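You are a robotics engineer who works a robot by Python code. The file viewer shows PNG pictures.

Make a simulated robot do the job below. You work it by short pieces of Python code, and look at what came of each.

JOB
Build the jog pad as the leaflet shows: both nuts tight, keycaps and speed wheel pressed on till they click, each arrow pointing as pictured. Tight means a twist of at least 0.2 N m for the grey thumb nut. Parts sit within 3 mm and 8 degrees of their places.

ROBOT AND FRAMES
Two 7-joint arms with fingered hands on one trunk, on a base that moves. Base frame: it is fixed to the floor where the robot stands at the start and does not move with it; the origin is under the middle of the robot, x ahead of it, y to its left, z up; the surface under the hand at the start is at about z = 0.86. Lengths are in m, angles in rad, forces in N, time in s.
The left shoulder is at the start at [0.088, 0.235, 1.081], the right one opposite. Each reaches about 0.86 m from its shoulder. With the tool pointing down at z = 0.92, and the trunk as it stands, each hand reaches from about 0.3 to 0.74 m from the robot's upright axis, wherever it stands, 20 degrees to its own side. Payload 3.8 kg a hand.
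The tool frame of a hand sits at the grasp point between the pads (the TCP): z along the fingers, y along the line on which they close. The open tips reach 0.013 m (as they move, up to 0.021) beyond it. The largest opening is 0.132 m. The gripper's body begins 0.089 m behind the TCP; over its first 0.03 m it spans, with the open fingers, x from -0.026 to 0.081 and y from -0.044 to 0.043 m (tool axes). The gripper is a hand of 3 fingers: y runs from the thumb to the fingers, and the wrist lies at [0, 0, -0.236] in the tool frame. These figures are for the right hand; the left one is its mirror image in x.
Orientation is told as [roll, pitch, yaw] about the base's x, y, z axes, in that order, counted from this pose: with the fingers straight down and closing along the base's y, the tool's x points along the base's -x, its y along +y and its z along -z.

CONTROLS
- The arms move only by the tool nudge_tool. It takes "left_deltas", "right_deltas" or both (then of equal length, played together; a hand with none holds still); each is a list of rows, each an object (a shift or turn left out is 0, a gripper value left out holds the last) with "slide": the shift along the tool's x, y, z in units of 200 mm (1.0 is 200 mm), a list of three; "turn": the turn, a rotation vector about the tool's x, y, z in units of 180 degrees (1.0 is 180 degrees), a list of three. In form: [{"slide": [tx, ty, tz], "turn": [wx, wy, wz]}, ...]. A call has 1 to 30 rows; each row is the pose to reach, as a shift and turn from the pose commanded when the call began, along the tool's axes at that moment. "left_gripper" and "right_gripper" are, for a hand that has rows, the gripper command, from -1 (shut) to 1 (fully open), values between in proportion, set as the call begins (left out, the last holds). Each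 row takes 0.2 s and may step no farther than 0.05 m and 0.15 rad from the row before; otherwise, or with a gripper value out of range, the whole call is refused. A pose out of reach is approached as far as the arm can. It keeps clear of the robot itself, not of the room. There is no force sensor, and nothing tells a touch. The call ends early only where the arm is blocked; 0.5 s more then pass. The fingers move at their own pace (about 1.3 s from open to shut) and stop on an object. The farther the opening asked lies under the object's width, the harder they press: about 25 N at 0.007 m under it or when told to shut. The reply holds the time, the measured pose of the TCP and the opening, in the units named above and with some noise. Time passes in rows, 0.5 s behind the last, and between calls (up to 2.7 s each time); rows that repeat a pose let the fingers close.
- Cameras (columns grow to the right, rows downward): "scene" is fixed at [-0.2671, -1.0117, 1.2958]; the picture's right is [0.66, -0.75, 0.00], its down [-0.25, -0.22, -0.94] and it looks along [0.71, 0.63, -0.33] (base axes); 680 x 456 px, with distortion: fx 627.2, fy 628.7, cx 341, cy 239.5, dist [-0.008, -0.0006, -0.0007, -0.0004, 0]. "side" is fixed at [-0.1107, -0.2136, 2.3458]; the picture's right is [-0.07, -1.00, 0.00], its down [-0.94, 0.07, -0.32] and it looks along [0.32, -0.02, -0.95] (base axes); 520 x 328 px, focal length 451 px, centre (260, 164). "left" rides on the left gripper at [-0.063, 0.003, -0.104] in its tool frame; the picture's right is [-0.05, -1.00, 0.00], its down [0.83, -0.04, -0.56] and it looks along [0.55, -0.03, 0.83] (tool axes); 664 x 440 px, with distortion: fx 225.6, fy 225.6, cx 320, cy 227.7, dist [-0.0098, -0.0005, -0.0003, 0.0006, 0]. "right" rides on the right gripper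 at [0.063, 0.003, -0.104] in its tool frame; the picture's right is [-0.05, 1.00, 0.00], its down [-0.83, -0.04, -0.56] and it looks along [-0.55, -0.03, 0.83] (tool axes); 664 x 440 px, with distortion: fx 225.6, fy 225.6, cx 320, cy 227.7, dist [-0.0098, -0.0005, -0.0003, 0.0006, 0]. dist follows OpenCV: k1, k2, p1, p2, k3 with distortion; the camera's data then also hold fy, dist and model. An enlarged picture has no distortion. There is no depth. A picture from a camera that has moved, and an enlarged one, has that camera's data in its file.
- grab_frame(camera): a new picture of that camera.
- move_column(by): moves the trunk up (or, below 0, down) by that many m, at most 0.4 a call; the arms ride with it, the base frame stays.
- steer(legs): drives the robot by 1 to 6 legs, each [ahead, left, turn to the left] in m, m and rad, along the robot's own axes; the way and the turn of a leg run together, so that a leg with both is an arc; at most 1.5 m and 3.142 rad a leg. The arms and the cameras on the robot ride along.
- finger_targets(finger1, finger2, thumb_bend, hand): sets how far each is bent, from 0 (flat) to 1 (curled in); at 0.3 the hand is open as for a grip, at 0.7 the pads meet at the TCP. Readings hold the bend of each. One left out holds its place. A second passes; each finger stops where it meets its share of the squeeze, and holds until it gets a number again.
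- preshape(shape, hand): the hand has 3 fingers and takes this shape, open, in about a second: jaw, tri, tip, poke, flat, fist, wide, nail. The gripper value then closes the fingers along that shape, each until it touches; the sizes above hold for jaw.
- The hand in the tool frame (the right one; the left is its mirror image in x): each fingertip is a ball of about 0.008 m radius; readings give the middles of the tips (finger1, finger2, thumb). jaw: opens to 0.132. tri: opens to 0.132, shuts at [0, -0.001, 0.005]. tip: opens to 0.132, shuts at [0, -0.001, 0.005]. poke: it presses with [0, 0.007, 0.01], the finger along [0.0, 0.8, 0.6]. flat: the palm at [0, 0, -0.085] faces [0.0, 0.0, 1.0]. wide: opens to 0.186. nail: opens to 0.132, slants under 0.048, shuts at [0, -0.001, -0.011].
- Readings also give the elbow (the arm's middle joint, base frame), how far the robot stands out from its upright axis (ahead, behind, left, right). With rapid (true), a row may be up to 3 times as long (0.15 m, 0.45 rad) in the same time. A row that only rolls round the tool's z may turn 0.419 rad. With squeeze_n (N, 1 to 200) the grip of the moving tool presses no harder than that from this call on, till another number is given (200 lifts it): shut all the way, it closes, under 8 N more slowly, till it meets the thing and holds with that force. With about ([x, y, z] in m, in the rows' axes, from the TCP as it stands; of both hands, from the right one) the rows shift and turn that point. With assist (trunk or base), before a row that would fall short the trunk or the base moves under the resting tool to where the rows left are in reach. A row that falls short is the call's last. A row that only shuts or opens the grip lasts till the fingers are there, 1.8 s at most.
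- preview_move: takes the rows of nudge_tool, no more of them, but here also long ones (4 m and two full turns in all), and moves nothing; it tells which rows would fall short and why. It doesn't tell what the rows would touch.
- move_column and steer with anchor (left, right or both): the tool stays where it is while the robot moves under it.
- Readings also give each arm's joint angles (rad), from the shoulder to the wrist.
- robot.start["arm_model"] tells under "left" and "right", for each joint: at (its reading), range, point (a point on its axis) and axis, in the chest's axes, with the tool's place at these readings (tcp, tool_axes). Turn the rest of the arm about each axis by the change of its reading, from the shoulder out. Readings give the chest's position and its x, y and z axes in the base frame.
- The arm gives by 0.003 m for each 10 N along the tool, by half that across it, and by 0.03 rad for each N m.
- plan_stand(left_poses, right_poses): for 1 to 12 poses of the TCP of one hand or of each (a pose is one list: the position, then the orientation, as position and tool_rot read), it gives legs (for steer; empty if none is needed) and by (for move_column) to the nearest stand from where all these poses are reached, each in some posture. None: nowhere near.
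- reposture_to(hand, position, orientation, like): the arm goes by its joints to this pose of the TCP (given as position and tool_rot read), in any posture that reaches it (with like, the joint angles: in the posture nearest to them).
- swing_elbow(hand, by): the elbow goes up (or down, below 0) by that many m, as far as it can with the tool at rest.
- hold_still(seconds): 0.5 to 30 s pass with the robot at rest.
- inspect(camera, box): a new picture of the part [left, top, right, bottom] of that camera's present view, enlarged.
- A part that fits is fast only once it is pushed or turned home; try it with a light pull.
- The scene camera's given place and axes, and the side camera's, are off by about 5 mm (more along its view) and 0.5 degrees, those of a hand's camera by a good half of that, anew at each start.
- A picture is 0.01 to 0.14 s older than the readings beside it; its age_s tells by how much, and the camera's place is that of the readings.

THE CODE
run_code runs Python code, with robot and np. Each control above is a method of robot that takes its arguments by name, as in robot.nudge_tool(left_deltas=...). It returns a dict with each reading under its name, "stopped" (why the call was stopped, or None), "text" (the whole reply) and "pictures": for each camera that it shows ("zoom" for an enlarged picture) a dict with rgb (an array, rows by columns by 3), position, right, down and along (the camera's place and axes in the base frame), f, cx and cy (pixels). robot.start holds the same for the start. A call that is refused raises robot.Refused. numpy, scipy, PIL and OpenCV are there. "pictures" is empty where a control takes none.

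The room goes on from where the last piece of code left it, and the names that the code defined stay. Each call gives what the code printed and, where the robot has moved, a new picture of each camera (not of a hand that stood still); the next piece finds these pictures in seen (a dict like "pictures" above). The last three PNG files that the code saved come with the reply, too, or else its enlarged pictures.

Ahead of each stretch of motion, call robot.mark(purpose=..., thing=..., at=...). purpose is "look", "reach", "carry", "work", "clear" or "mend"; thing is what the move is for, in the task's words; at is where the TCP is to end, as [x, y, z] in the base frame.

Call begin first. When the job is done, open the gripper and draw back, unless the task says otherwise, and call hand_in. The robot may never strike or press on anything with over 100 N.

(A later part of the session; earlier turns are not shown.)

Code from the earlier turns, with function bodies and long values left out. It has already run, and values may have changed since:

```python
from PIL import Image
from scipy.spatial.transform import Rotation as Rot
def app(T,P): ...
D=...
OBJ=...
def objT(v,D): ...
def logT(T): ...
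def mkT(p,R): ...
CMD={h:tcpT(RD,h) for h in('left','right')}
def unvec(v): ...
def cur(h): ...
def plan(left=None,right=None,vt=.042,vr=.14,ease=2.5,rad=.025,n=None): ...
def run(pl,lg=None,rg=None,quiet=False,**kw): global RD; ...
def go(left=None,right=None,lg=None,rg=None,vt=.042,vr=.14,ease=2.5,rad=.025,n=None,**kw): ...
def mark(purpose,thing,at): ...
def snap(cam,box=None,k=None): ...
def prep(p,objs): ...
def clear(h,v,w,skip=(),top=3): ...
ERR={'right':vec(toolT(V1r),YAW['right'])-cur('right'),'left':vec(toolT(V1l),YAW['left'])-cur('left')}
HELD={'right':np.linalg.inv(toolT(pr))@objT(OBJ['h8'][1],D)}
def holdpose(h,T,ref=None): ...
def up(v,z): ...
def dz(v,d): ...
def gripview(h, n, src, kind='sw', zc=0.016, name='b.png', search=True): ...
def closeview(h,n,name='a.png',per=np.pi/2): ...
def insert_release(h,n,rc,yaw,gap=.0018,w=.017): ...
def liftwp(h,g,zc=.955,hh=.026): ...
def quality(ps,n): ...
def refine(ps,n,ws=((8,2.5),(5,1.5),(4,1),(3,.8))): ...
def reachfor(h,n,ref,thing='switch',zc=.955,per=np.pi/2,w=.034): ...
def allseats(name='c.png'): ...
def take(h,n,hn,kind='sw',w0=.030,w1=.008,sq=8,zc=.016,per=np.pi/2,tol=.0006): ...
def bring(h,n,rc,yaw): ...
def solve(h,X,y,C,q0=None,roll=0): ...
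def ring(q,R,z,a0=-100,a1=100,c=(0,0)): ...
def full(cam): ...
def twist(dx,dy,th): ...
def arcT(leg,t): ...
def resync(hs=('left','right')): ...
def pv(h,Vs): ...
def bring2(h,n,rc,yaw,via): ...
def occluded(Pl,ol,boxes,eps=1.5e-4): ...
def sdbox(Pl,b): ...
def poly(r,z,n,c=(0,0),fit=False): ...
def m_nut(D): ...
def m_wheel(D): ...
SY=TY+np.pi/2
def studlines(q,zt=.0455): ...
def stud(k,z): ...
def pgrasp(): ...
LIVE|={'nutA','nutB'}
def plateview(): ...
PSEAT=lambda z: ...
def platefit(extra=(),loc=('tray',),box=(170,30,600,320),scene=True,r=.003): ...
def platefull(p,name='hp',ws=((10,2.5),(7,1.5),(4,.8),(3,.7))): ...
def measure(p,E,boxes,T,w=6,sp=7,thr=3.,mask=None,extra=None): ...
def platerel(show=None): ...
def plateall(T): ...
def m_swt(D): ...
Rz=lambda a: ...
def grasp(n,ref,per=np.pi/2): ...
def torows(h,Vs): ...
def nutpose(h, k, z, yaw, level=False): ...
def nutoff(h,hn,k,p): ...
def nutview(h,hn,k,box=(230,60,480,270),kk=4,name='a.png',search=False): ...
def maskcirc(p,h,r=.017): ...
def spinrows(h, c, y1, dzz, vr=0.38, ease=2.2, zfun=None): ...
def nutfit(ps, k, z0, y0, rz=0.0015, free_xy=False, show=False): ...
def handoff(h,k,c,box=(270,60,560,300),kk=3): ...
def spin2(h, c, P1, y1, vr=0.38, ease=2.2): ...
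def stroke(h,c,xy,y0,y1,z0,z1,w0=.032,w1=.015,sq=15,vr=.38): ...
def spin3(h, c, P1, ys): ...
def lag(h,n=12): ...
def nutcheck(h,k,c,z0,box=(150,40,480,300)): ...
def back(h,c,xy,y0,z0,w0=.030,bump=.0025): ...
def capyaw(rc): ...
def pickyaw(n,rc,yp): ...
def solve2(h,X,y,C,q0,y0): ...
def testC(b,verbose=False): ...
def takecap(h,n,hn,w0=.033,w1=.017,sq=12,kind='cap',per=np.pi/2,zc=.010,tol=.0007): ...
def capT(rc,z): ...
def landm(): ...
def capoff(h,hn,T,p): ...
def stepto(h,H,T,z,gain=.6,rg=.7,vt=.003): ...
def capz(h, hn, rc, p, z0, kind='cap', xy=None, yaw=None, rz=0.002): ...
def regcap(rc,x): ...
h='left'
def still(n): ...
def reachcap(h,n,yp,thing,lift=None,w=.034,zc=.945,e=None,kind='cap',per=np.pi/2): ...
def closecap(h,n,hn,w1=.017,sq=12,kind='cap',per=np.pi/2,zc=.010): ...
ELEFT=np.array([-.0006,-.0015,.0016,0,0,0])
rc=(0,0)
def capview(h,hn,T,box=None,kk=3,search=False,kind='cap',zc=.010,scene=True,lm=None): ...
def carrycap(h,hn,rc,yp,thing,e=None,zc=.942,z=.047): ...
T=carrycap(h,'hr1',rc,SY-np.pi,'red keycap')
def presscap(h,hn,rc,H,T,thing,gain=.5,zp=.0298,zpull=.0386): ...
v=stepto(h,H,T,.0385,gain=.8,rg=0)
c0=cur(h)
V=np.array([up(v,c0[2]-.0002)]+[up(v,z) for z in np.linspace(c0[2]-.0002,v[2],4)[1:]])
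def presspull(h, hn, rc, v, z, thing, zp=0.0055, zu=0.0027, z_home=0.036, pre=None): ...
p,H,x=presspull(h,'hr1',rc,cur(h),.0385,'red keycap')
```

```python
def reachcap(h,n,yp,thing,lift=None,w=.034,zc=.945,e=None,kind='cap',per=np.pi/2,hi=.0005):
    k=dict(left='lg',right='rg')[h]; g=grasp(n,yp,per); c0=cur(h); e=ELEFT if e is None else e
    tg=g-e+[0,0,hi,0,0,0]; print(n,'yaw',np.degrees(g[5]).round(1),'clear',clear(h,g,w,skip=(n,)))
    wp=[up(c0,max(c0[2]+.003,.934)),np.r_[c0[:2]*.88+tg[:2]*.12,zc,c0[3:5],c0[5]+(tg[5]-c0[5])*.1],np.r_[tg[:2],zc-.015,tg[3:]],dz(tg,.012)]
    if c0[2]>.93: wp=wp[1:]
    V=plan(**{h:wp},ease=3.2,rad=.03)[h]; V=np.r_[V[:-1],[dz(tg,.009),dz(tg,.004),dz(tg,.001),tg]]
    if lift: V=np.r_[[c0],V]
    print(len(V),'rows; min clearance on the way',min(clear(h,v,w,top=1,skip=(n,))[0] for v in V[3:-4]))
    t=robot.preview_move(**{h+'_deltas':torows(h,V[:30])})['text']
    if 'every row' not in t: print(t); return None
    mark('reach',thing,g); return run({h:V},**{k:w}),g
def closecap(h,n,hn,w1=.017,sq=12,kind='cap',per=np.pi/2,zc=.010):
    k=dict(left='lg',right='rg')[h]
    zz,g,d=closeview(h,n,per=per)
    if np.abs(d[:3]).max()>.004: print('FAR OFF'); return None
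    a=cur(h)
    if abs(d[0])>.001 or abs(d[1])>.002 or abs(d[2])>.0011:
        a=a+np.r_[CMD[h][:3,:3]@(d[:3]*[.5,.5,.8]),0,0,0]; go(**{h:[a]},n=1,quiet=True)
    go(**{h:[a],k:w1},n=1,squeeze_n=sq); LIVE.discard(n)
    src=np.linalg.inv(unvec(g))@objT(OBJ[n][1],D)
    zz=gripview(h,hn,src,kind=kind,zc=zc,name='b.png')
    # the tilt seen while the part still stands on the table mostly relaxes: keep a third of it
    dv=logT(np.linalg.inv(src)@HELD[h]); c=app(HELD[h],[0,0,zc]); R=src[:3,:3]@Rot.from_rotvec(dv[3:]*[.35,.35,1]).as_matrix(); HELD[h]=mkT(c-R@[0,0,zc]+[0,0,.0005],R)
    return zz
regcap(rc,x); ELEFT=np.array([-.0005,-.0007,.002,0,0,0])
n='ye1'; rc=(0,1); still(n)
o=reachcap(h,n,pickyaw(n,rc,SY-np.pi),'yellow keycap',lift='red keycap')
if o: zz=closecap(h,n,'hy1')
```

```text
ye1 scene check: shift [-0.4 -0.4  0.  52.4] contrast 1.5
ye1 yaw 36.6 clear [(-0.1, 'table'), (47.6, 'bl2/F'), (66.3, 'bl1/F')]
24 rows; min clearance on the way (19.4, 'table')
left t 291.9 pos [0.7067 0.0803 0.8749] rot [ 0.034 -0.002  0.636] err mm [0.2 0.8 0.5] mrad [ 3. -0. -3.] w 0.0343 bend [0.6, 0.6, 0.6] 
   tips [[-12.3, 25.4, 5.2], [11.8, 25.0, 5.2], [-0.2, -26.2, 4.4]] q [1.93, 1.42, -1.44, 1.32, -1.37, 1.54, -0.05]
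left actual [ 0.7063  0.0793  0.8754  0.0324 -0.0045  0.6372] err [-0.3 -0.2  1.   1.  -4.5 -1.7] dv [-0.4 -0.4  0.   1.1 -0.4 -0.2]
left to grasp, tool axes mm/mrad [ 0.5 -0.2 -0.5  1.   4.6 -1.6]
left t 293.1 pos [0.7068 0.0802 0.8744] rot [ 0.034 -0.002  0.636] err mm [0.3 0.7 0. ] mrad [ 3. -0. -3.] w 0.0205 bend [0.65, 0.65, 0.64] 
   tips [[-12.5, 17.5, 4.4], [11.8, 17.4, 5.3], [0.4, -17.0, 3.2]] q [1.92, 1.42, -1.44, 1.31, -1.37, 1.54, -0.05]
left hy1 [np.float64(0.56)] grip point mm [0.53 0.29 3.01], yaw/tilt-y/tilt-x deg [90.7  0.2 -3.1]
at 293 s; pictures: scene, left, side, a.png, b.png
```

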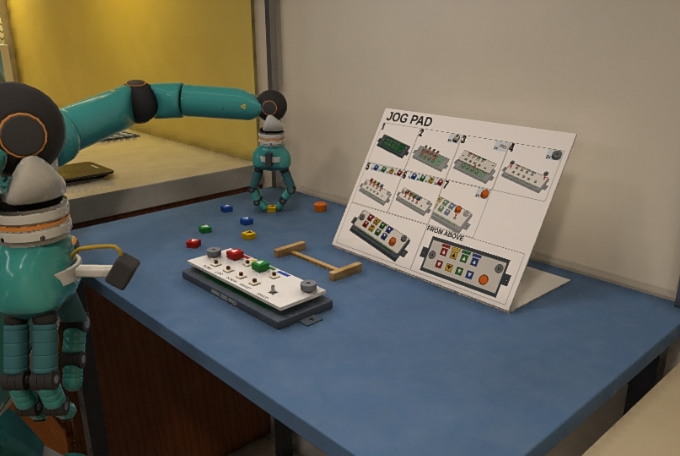

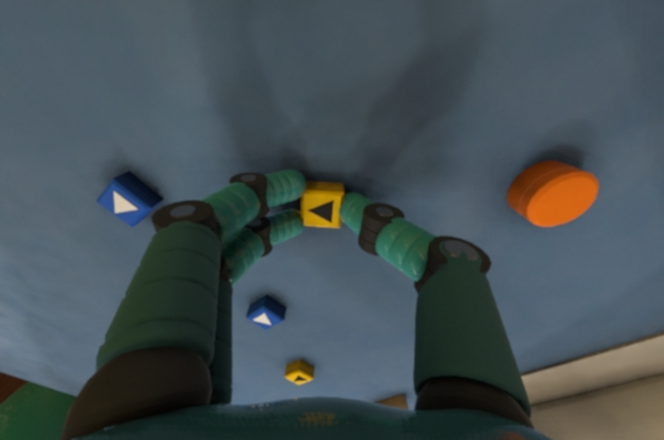

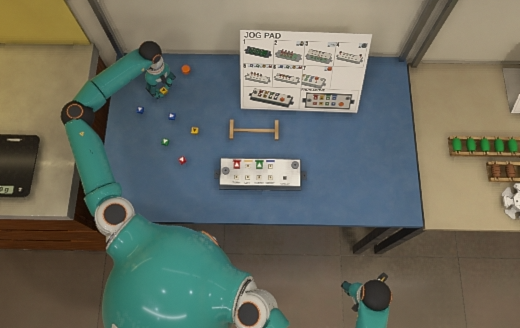

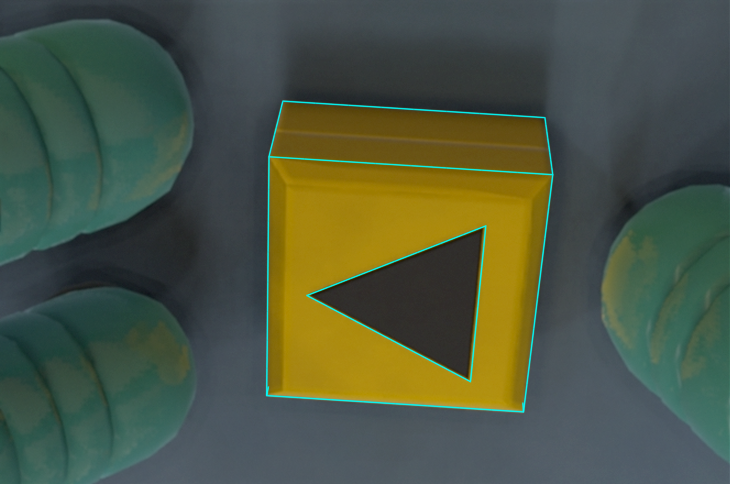

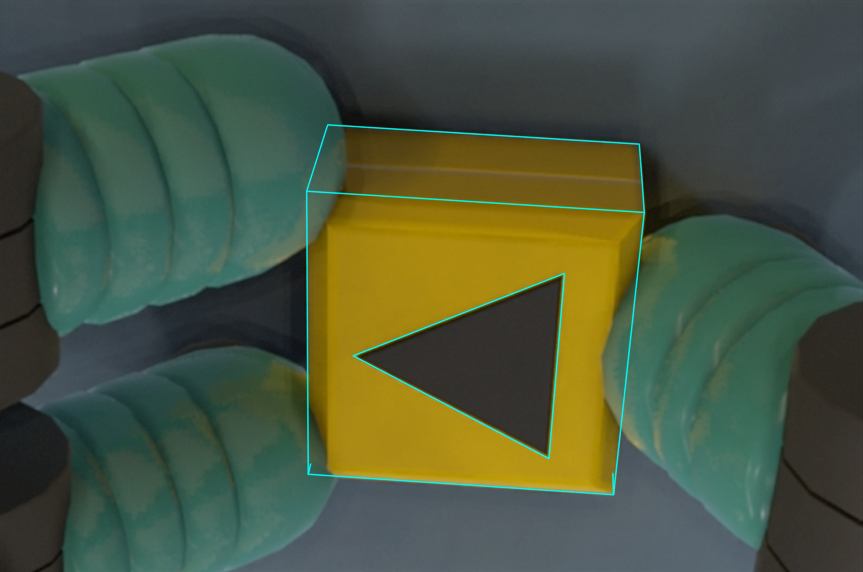

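```python
VW1=snap(h,[495,150,615,235]); prep(VW1,[]); Image.fromarray(VW1['rgb']).save('c.png')
def carryT(h,T,Thome,yp,thing,e=None,zc=.944):
    tg=holdpose(h,T,yp); tg-=ELEFT if e is None else e; c0=cur(h)
    wp=[dz(c0,.02),np.r_[c0[:2]*.8+tg[:2]*.2,zc,c0[3:5],c0[5]+(tg[5]-c0[5])*.25],np.r_[tg[:2],zc,tg[3:]],dz(tg,.011)]
    V=plan(**{h:wp},ease=3.5,rad=.02)[h]; V=np.r_[V[:-1],[dz(tg,.009),dz(tg,.005),dz(tg,.002),tg]]
    print(len(V),'rows; min clearance',min(clear(h,v,.02,top=1)[0] for v in V[2:]))
    t=robot.preview_move(**{h+'_deltas':torows(h,V[:30])})['text']
    if 'every row' not in t: print(t); return None
    mark('carry',thing,holdpose(h,Thome,yp)); run({h:V}); return T
def carrycap(h,hn,rc,yp,thing,z=.0452): return carryT(h,capT(rc,z),capT(rc,.036),yp,thing)
T=carrycap(h,'hy1',rc,SY-np.pi,'yellow keycap')
if T is not None: p,H=capview(h,'hy1',T,search=True)
```

```text
24 rows; min clearance (9.1, 'plate/T')
left t 298.2 pos [ 0.3832 -0.2107  0.9203] rot [ 0.035 -0.006 -1.675] err mm [ 0.8 -0.6  2.2] mrad [-4.  5.  0.] w 0.0204 bend [0.65, 0.65, 0.64] 
   tips [[-12.5, 17.5, 4.4], [11.8, 17.4, 5.3], [0.4, -17.0, 3.2]] q [2.13, 0.75, -1.27, 1.78, -1.42, 1.62, -1.17]
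left actual [ 0.3814 -0.2113  0.9208  0.0343 -0.0049 -1.6731] err [-1.  -1.1  2.8 -5.2 -3.5  1.9] dv [-0.3 -0.9  1.  -2.4  0.3 -2.2]
  [np.float64(0.46)] grip point mm [0.98 0.15 3.76], yaw/tilt-y/tilt-x deg [91.1  0.7 -2.9]
hy1 bottom off mm [-0.77  0.11] height 45.72 rot deg [0.46 0.84 0.49]
at 298 s; pictures: scene, left, side, c.png, b.png, a.png
```

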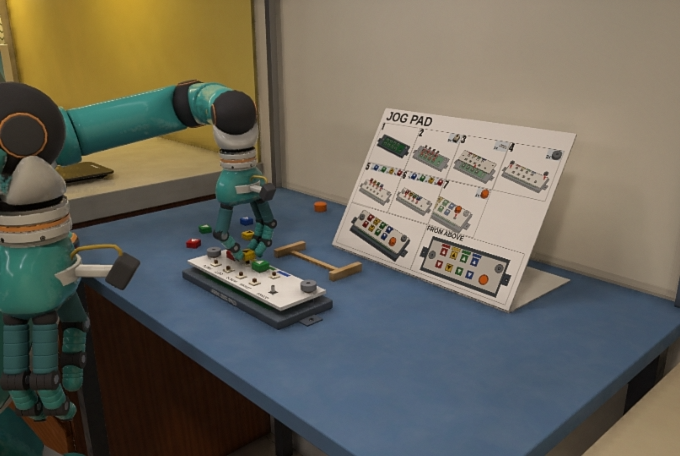

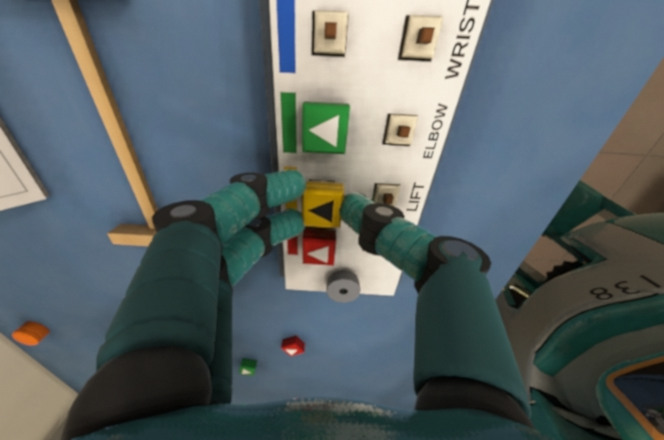

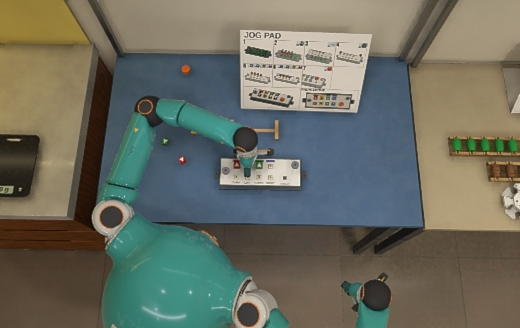

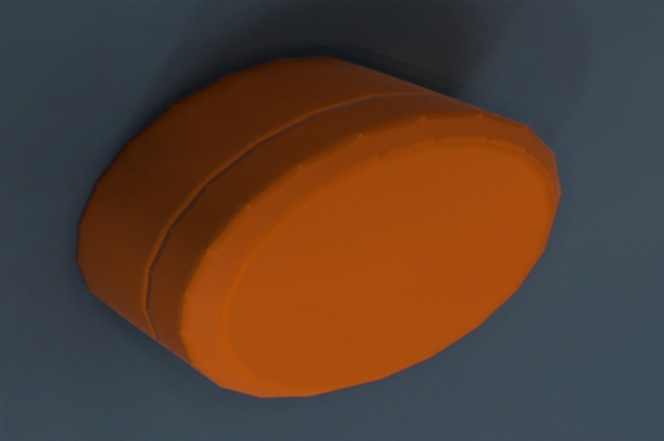

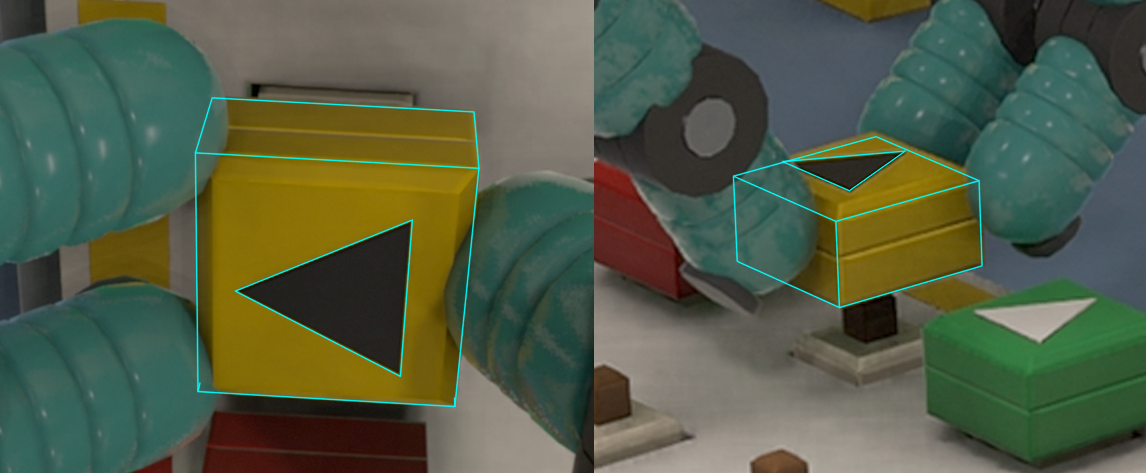

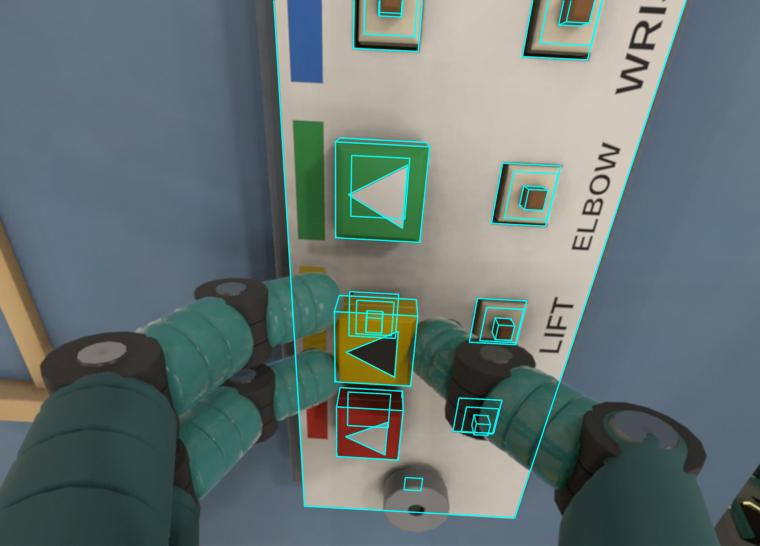

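```python
def enter(h,hn,rc,H,T,gain=.65,z=.0388):
    v=stepto(h,H,T,z,gain=gain,rg=.4); c0=cur(h); z1=min(c0[2],v[2]+.0428-z+.001)
    V=np.array([up(v,z1)]+[up(v,zz_) for zz_ in np.linspace(z1,v[2],4)[1:]])
    run({h:V}); p,H=capview(h,hn,T); x=capz(h,hn,rc,p,.0395,rz=.004); return p,H,x
p,H,x=enter(h,'hy1',rc,H,T)
if x[0]<.0402 and np.abs(x[2:]).max()<.0006:
    p,H,x=presspull(h,'hy1',rc,cur(h),x[0],'yellow keycap',zu=.0034)
```

```text
left t 299.5 pos [ 0.3846 -0.2094  0.9126] rot [ 0.048 -0.006 -1.675] err mm [1.8 0.8 1.5] mrad [-2. -2.  3.] w 0.0182 bend [0.65, 0.65, 0.64] 
   tips [[-12.2, 16.4, 4.9], [11.8, 17.4, 5.3], [-0.3, -18.5, 3.7]] q [2.12, 0.74, -1.28, 1.8, -1.44, 1.62, -1.16]
left actual [ 0.382  -0.2112  0.913   0.0473 -0.0033 -1.6728] err [-0.8 -1.1  1.9  1.6  0.6  5.6] dv [-0.9 -0.4  0.8 -3.5  0.9 -1.5]
  [np.float64(0.49)] grip point mm [ 1.3  -0.4   5.01], yaw/tilt-y/tilt-x deg [90.5  0.8 -1.7]
hy1 bottom off mm [-0.21  0.51] height 36.64 rot deg [ 0.53 -1.12 -0.09]
  on stem: z 36.74 dyaw 0.2 dxy [-0.44  0.37] | hand z 51.66 cmd 49.78
left t 301.3 pos [ 0.3826 -0.2093  0.915 ] rot [ 0.048 -0.007 -1.675] err mm [-0.2  0.9  1.2] mrad [-3. -2.  3.] w 0.02 bend [0.65, 0.65, 0.64] 
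   tips [[-12.0, 17.7, 4.3], [11.8, 15.3, 4.1], [-0.3, -18.5, 3.7]] q [2.12, 0.74, -1.28, 1.8, -1.44, 1.62, -1.16]
left actual [ 0.3817 -0.2108  0.9158  0.048  -0.0053 -1.6736] err [-1.1 -0.6  2.   2.3 -1.3  4.9] dv [-0.6 -0.8  0.6 -3.4  1.4 -1.3]
  [np.float64(0.5)] grip point mm [ 0.99 -0.09  3.32], yaw/tilt-y/tilt-x deg [91.4  0.3 -2.4]
hy1 bottom off mm [-0.44  0.55] height 41.12 rot deg [-0.03 -0.35  0.74]
  on stem: z 41.02 dyaw 0.4 dxy [-0.46  0.49] | hand z 54.45 cmd 52.44
  slid in grip mm -1.69
at 301 s; pictures: scene, left, side, b.png, a.png
```

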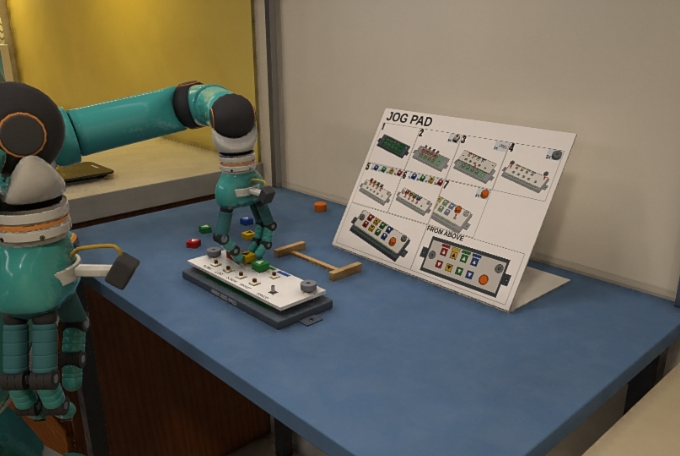

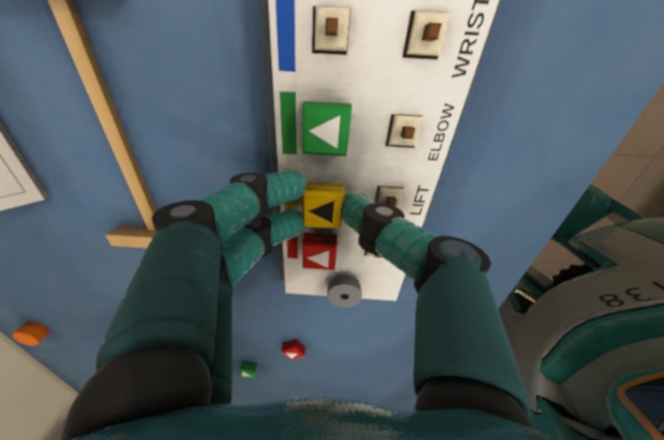

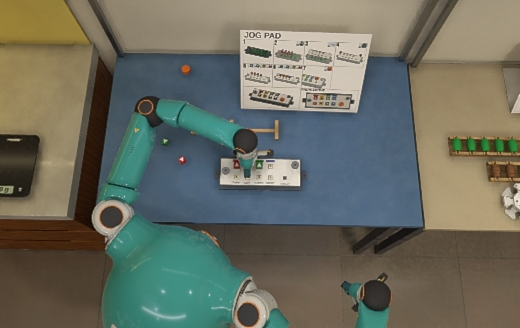

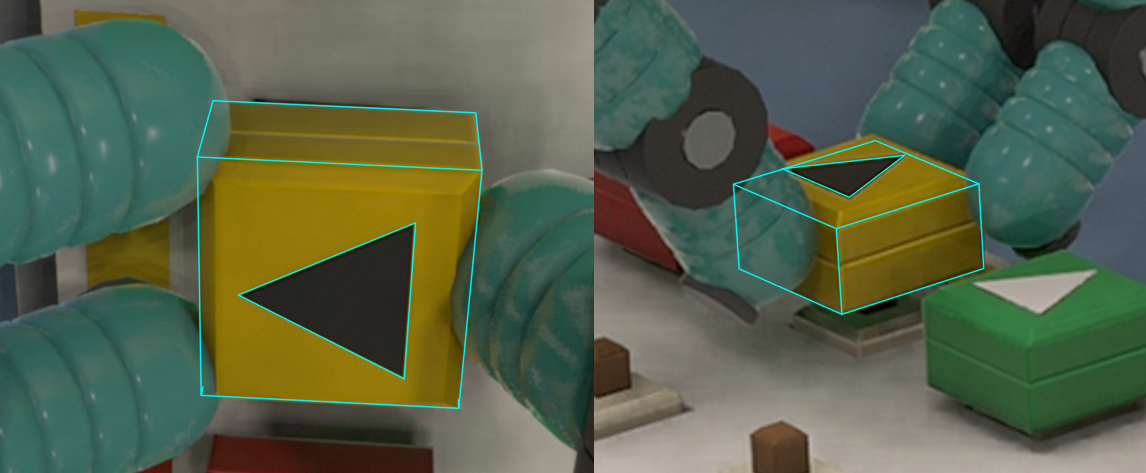

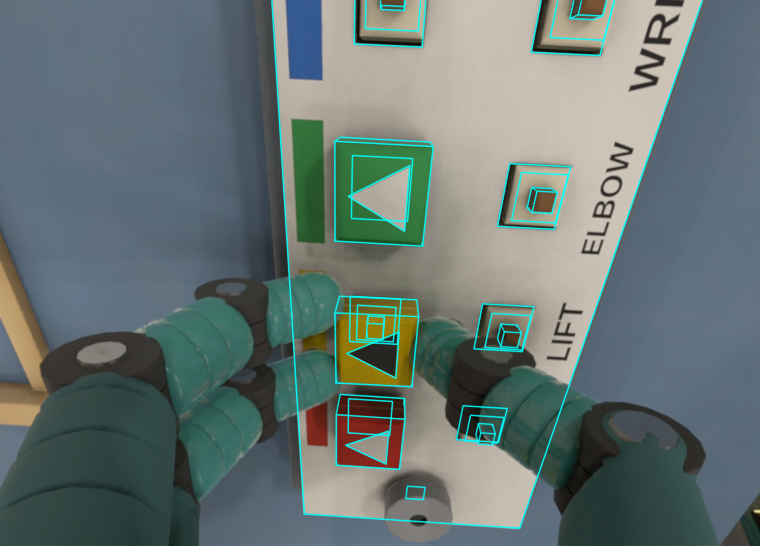

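```python
mark('mend','yellow keycap',dz(cur(h),.004))
go(left=[stepto(h,H,T,.0448,gain=.5,rg=.3)],vt=.003,ease=1.5)
p,H=capview(h,'hy1',T)
```

```text
left t 302.1 pos [ 0.3825 -0.2099  0.9191] rot [ 0.047 -0.004 -1.684] err mm [-0.6  0.5  1.6] mrad [-0. -3. -2.] w 0.02 bend [0.65, 0.65, 0.64] 
   tips [[-12.0, 17.7, 4.3], [11.8, 15.3, 4.1], [-0.3, -18.5, 3.7]] q [2.13, 0.74, -1.27, 1.79, -1.43, 1.63, -1.17]
left actual [ 0.3817 -0.2107  0.9196  0.0464 -0.005  -1.6823] err [-1.4 -0.3  2.1  2.6 -1.   0. ] dv [ 0.3 -2.1 -0.7 -1.4  1.  -0.9]
  [np.float64(0.42)] grip point mm [ 1.13 -0.1   3.41], yaw/tilt-y/tilt-x deg [91.5  1.2 -2.4]
hy1 bottom off mm [-0.45  0.89] height 44.83 rot deg [ 0.86 -0.39  0.39]
at 302 s; pictures: scene, left, side, b.png, a.png
```

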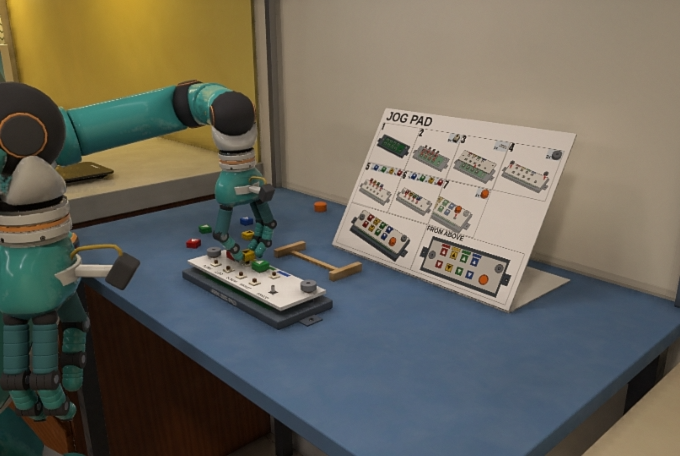

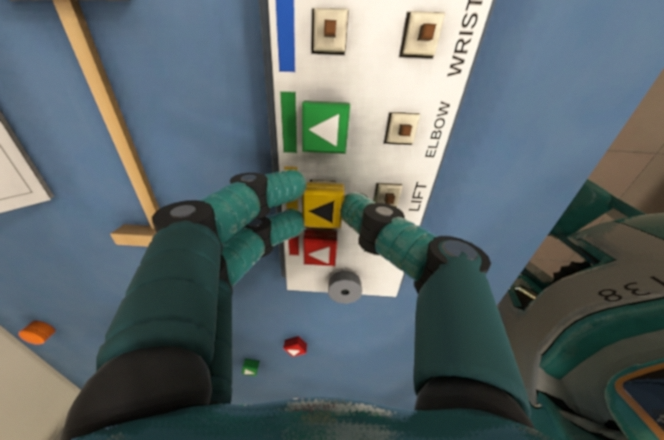

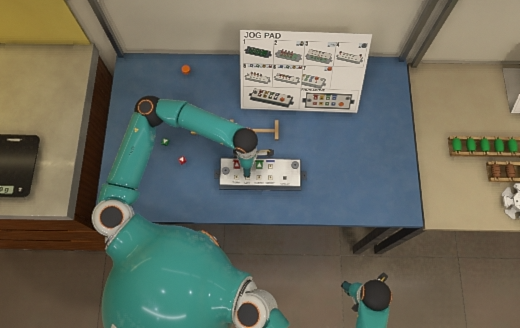

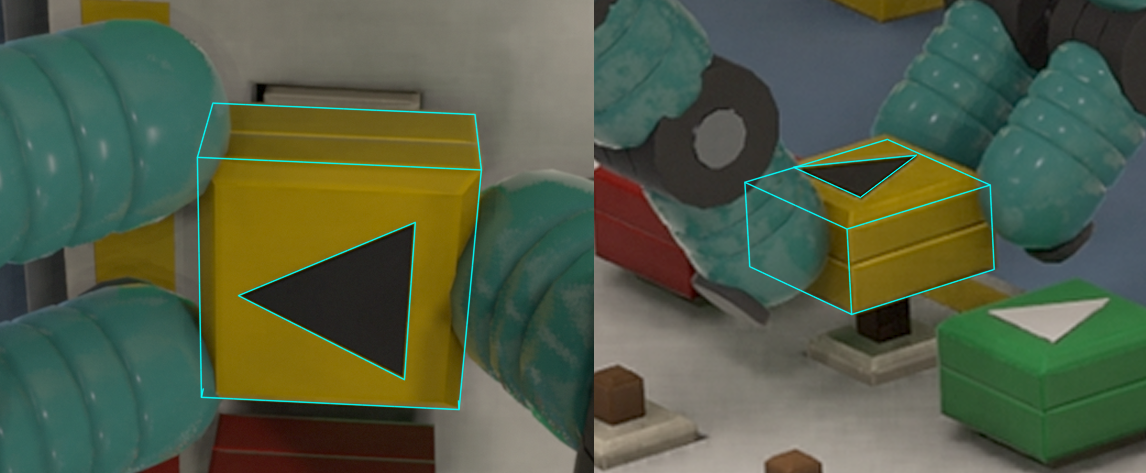

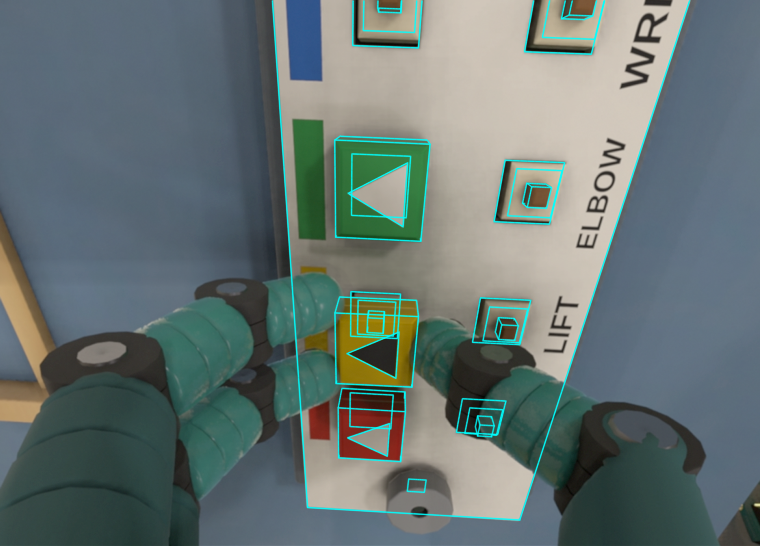

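```python
def seatcap(h,hn,rc,H,T,thing,gain=.6,zp=.006,zu=.0025,bias=(0,0)):
    T=T.copy(); T[:2,3]+=bias; z0=H[2,3]-D['zt']
    home=stepto(h,H,T,.036,gain=gain,rg=.4); at=lambda z:dz(home,z-.036)
    zs=[min(z0,.0436),.042,.0402,.0382,.036,.036-zp*.4,.036-zp*.8,.036-zp,.036-zp,.036-zp*.5,.0365,.036+zu]
    g0=app(HELD[h],[0,0,.01])[2]; e0=ERR[h][2]
    mark('work',thing,home); run({h:np.array([at(z) for z in zs])})
    p,H=capview(h,hn,T); x=capz(h,hn,rc,p,.0375,rz=.004)
    print('  pull: fingers stretched',round((app(HELD[h],[0,0,.01])[2]-g0)*1e3,2),'arm held back',round((e0-ERR[h][2])*1e3,2)); return p,H,x
p,H,x=seatcap(h,'hy1',rc,H,T,'yellow keycap',bias=(-.0003,.0003))
```

```text
left t 305.0 pos [ 0.3836 -0.2109  0.9105] rot [ 0.04  -0.013 -1.685] err mm [ 0.4 -0.2 -0.7] mrad [-2.  2.  0.] w 0.019 bend [0.65, 0.65, 0.64] 
   tips [[-11.7, 17.1, 6.2], [11.1, 16.2, 5.3], [-0.3, -18.5, 3.7]] q [2.11, 0.75, -1.27, 1.8, -1.44, 1.61, -1.17]
left actual [ 0.3826 -0.2112  0.9119  0.0385 -0.0093 -1.6821] err [-0.6 -0.5  0.7 -3.3  1.   2.9] dv [-0.3  0.1  0.3 -4.4  0.  -0.9]
  [np.float64(0.5)] grip point mm [ 1.43 -0.43  4.98], yaw/tilt-y/tilt-x deg [91.5  1.1 -2.3]
hy1 bottom off mm [0.39 0.33] height 35.51 rot deg [0.57 0.   0.39]
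  on stem: z 35.66 dyaw 0.3 dxy [0.08 0.45] | hand z 50.51 cmd 49.8
  pull: fingers stretched 1.56 arm held back 1.41
at 305 s; pictures: scene, left, side, b.png, a.png
```

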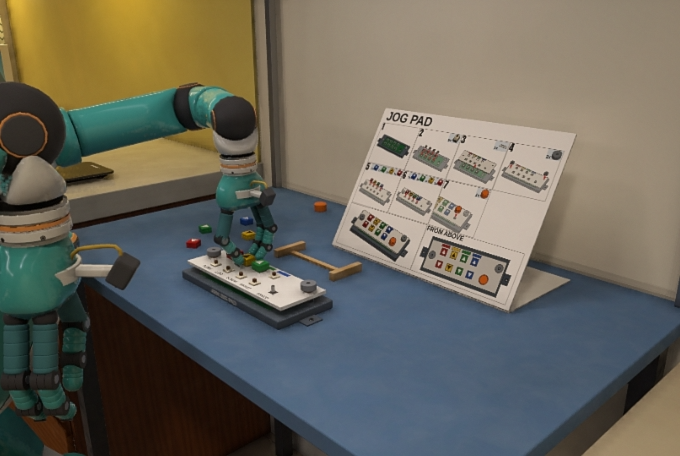

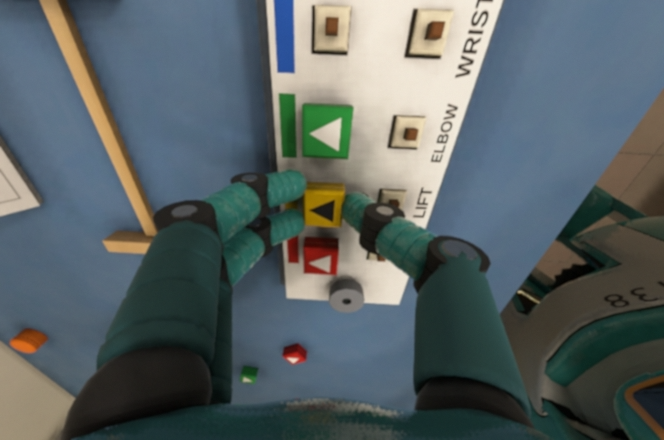

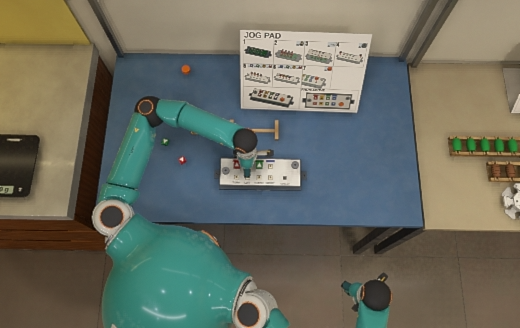

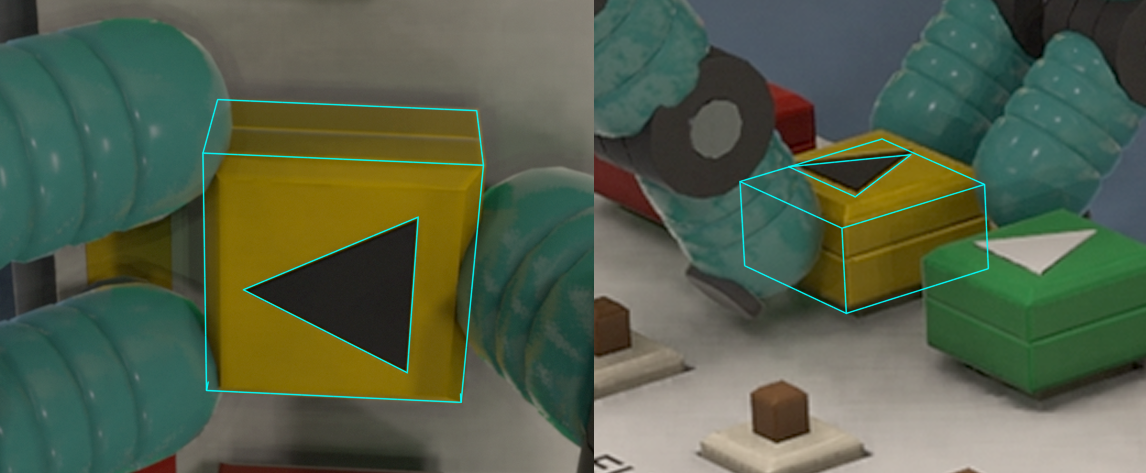

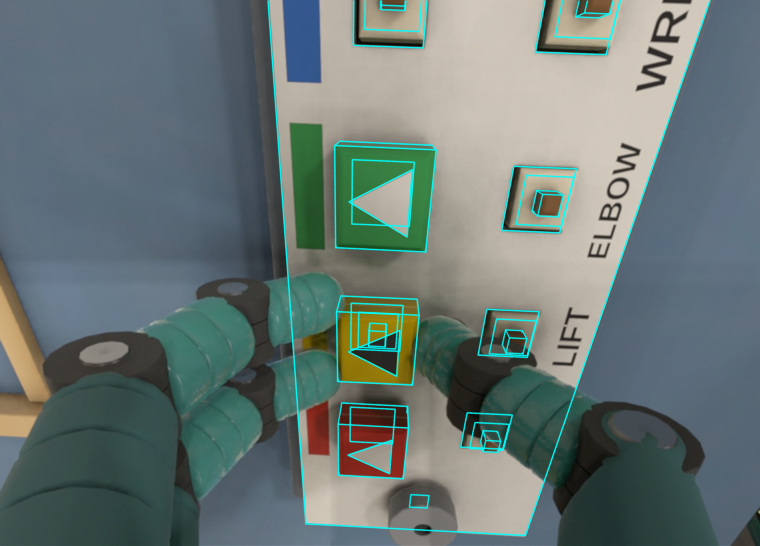

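```python
regcap(rc,x); ELEFT=np.array([-.0006,-.0006,.0018,0,0,0])
n='bl1'; rc=(0,3); still(n)
o=reachcap(h,n,pickyaw(n,rc,SY),'blue keycap',lift='yellow keycap')
if o: zz=closecap(h,n,'hb1')
```

```text
bl1 scene check: shift [0.4 0.  0.  0. ] contrast 1.8
bl1 yaw -9.5 clear [(-0.1, 'table'), (48.7, 'ye2/T'), (58.7, 'bl2/F')]
19 rows; min clearance on the way (19.6, 'k00/T')
left t 310.0 pos [0.6023 0.0508 0.8761] rot [ 0.031 -0.003 -0.166] err mm [0.7 0.2 1.5] mrad [-1. -3. -0.] w 0.0337 bend [0.6, 0.6, 0.6] 
   tips [[-11.8, 25.0, 4.5], [12.4, 25.1, 5.1], [-0.6, -27.1, 5.2]] q [1.9, 1.54, -1.37, 1.82, -1.41, 1.5, -0.47]
left actual [ 0.6011  0.0497  0.8763  0.0288 -0.0029 -0.1644] err [-0.5 -0.9  1.7 -2.6 -2.9  1.2] dv [-0.5 -0.9  0.5 -0.6 -0.6 -0. ]
left to grasp, tool axes mm/mrad [ 0.1  0.3  0.4 -2.6  2.9  1.3]
left t 311.2 pos [0.6024 0.0511 0.876 ] rot [ 0.031 -0.001 -0.164] err mm [0.8 0.5 1.4] mrad [-1. -1.  2.] w 0.022 bend [0.65, 0.65, 0.64] 
   tips [[-12.2, 16.6, 3.2], [11.7, 18.2, 3.7], [-0.4, -16.8, 3.3]] q [1.9, 1.54, -1.37, 1.82, -1.41, 1.5, -0.47]
left hb1 [np.float64(0.34)] grip point mm [0.18 0.39 3.43], yaw/tilt-y/tilt-x deg [-91.9  -1.1  -1.9]
at 311 s; pictures: scene, left, side, a.png, b.png
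```

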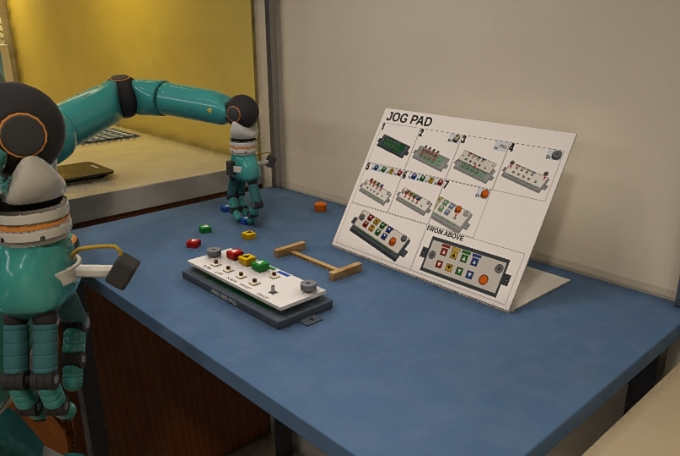

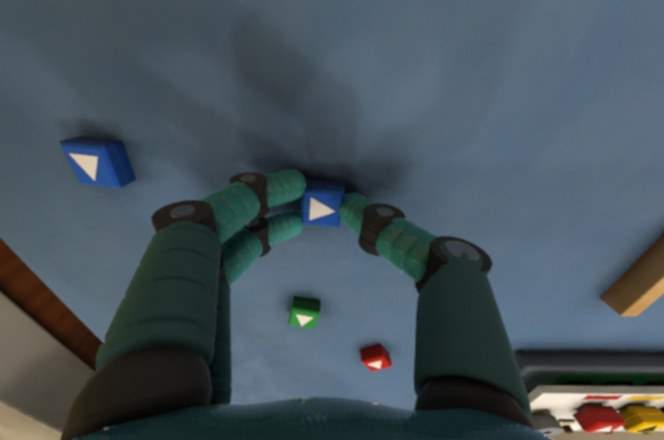

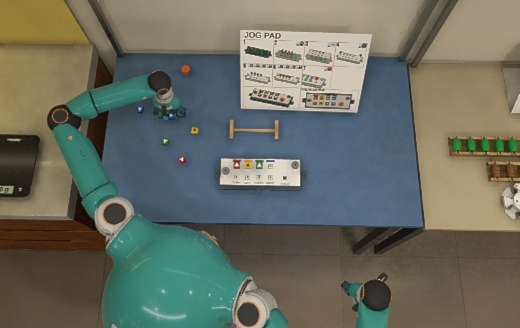

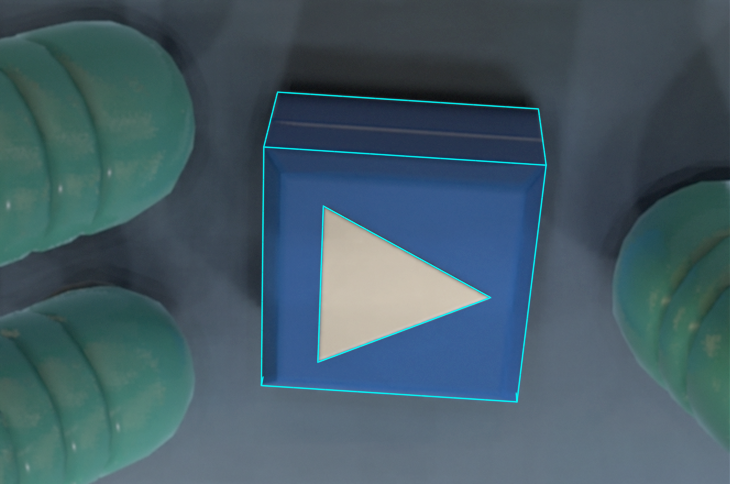

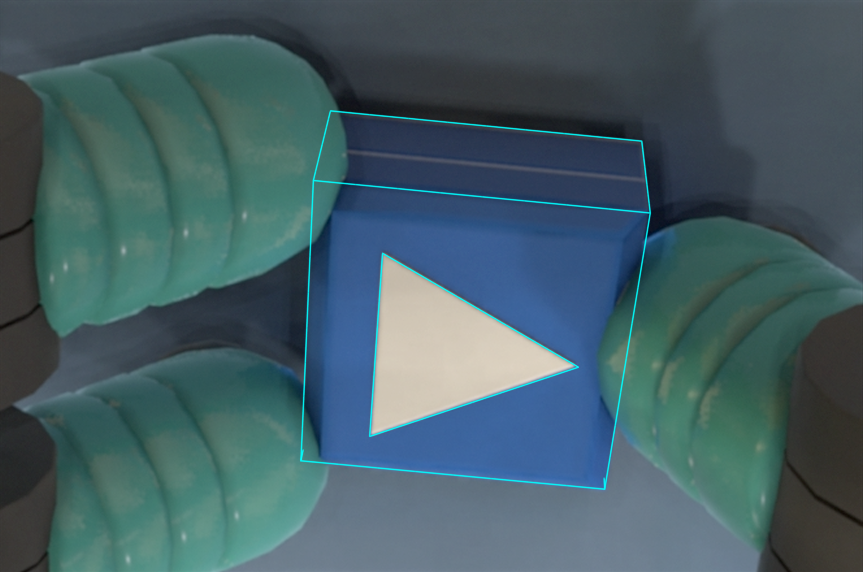

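```python
T=carrycap(h,'hb1',rc,SY,'blue keycap')
if T is not None: p,H=capview(h,'hb1',T,search=True)
```

```text
19 rows; min clearance (8.9, 'k02/F')
left t 315.3 pos [ 0.3754 -0.2839  0.9203] rot [0.036 0.012 1.507] err mm [-1.1  1.4  1.6] mrad [-5.  4. -6.] w 0.0217 bend [0.65, 0.65, 0.64] 
   tips [[-12.2, 16.6, 3.2], [12.1, 16.2, 5.1], [-0.4, -16.8, 3.3]] q [2.29, 0.56, -1.46, 1.44, -1.25, 1.49, 1.84]
left actual [ 0.3748 -0.2862  0.9213  0.0339  0.0075  1.5081] err [-1.7 -0.9  2.6  2.   0.8 -4.7] dv [ 0.1  1.2  0.1  2.7  1.2 -1.2]
  [np.float64(0.3)] grip point mm [0.76 0.19 4.61], yaw/tilt-y/tilt-x deg [-91.4  -0.7  -2.7]
hb1 bottom off mm [-0.83 -0.82] height 45.3 rot deg [ 0.21 -0.8   0.28]
at 315 s; pictures: scene, left, side, b.png, a.png
```

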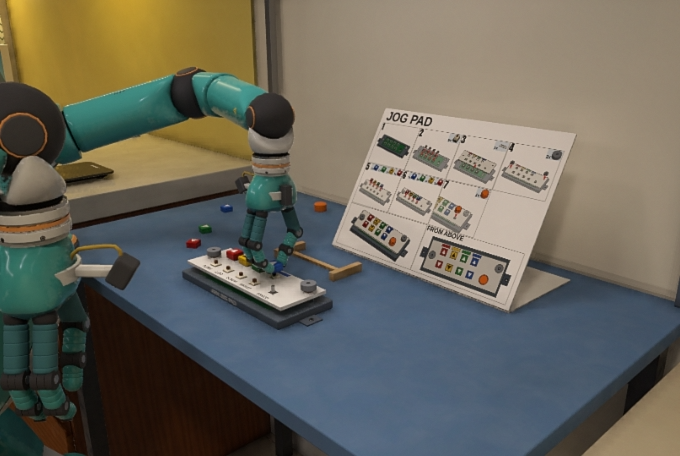

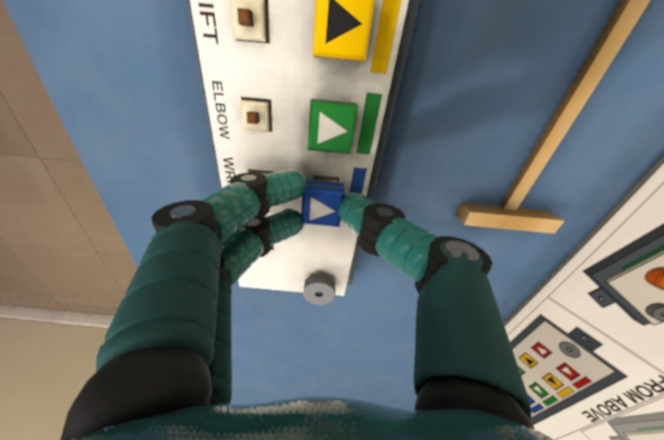

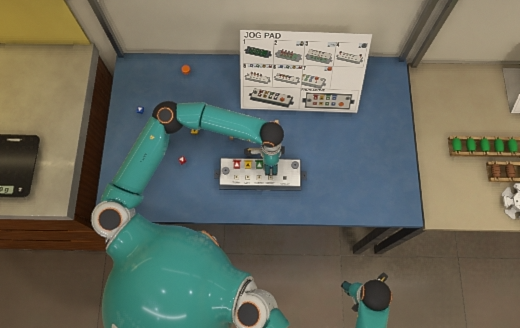

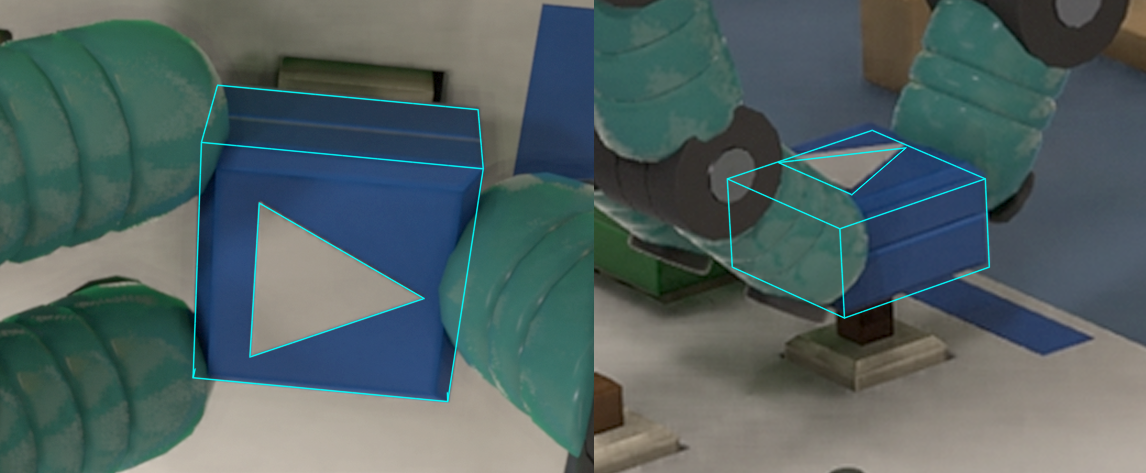

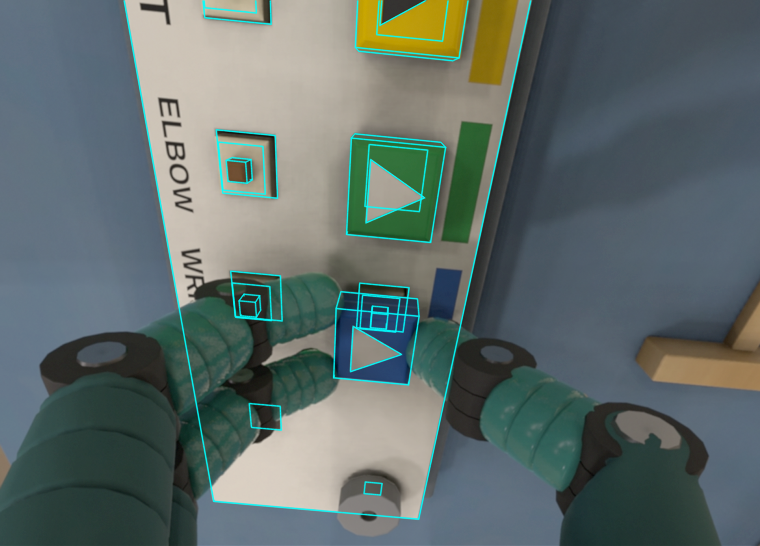

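```python
def seat2(h,hn,rc,H,T,thing,gain=.7,zp=.006,zu=.0023,bias=None):
    if bias is None: bias=CMD[h][:2,0]*.0003
    T=T.copy(); T[:2,3]+=bias; z0=H[2,3]-D['zt']
    home=stepto(h,H,T,.036,gain=gain,rg=.4); at=lambda z:dz(home,z-.036)
    g0=app(HELD[h],[0,0,.01])[2]; e0=ERR[h][2]
    run({h:np.array([at(z) for z in (min(z0,.0438),.0425,.041,.0395)])})
    p,H=capview(h,hn,T); x=capz(h,hn,rc,p,.040,rz=.004)
    if x[0]>.0409 or np.abs(x[2:]-bias).max()>.0007: print('NOT ENTERED'); return p,H,x,False
    zs=[.0378,.036,.036-zp*.4,.036-zp*.8,.036-zp,.036-zp,.036-zp*.5,.0365,.036+zu]
    mark('work',thing,home); run({h:np.array([at(z) for z in zs])})
    p,H=capview(h,hn,T); x=capz(h,hn,rc,p,.0375,rz=.004)
    print('  pull: fingers stretched',round((app(HELD[h],[0,0,.01])[2]-g0)*1e3,2),'arm held back',round((e0-ERR[h][2])*1e3,2)); return p,H,x,x[0]<.0366
p,H,x,ok=seat2(h,'hb1',rc,H,T,'blue keycap'); print(ok)
```

```text
left t 316.3 pos [ 0.3772 -0.2848  0.9155] rot [0.036 0.015 1.507] err mm [0.  0.2 2.6] mrad [-6. -1. -4.] w 0.0206 bend [0.65, 0.65, 0.64] 
   tips [[-12.2, 16.6, 3.2], [12.2, 16.4, 3.5], [-0.4, -16.8, 3.3]] q [2.28, 0.56, -1.47, 1.44, -1.26, 1.48, 1.84]
left actual [ 0.3762 -0.286   0.9158  0.0344  0.0094  1.5094] err [-1.  -1.   2.9 -3.1  0.9 -1.4] dv [ 1.4  1.3  0.5  3.9  2.4 -0.3]
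  [np.float64(0.37)] grip point mm [0.21 0.1  3.62], yaw/tilt-y/tilt-x deg [-91.4  -1.3  -0.1]
hb1 bottom off mm [0.27 0.34] height 40.79 rot deg [0.91 1.82 0.35]
  on stem: z 40.97 dyaw 1.0 dxy [0.65 0.04] | hand z 54.4 cmd 51.51
NOT ENTERED
False
at 316 s; pictures: scene, left, side, b.png, a.png
```

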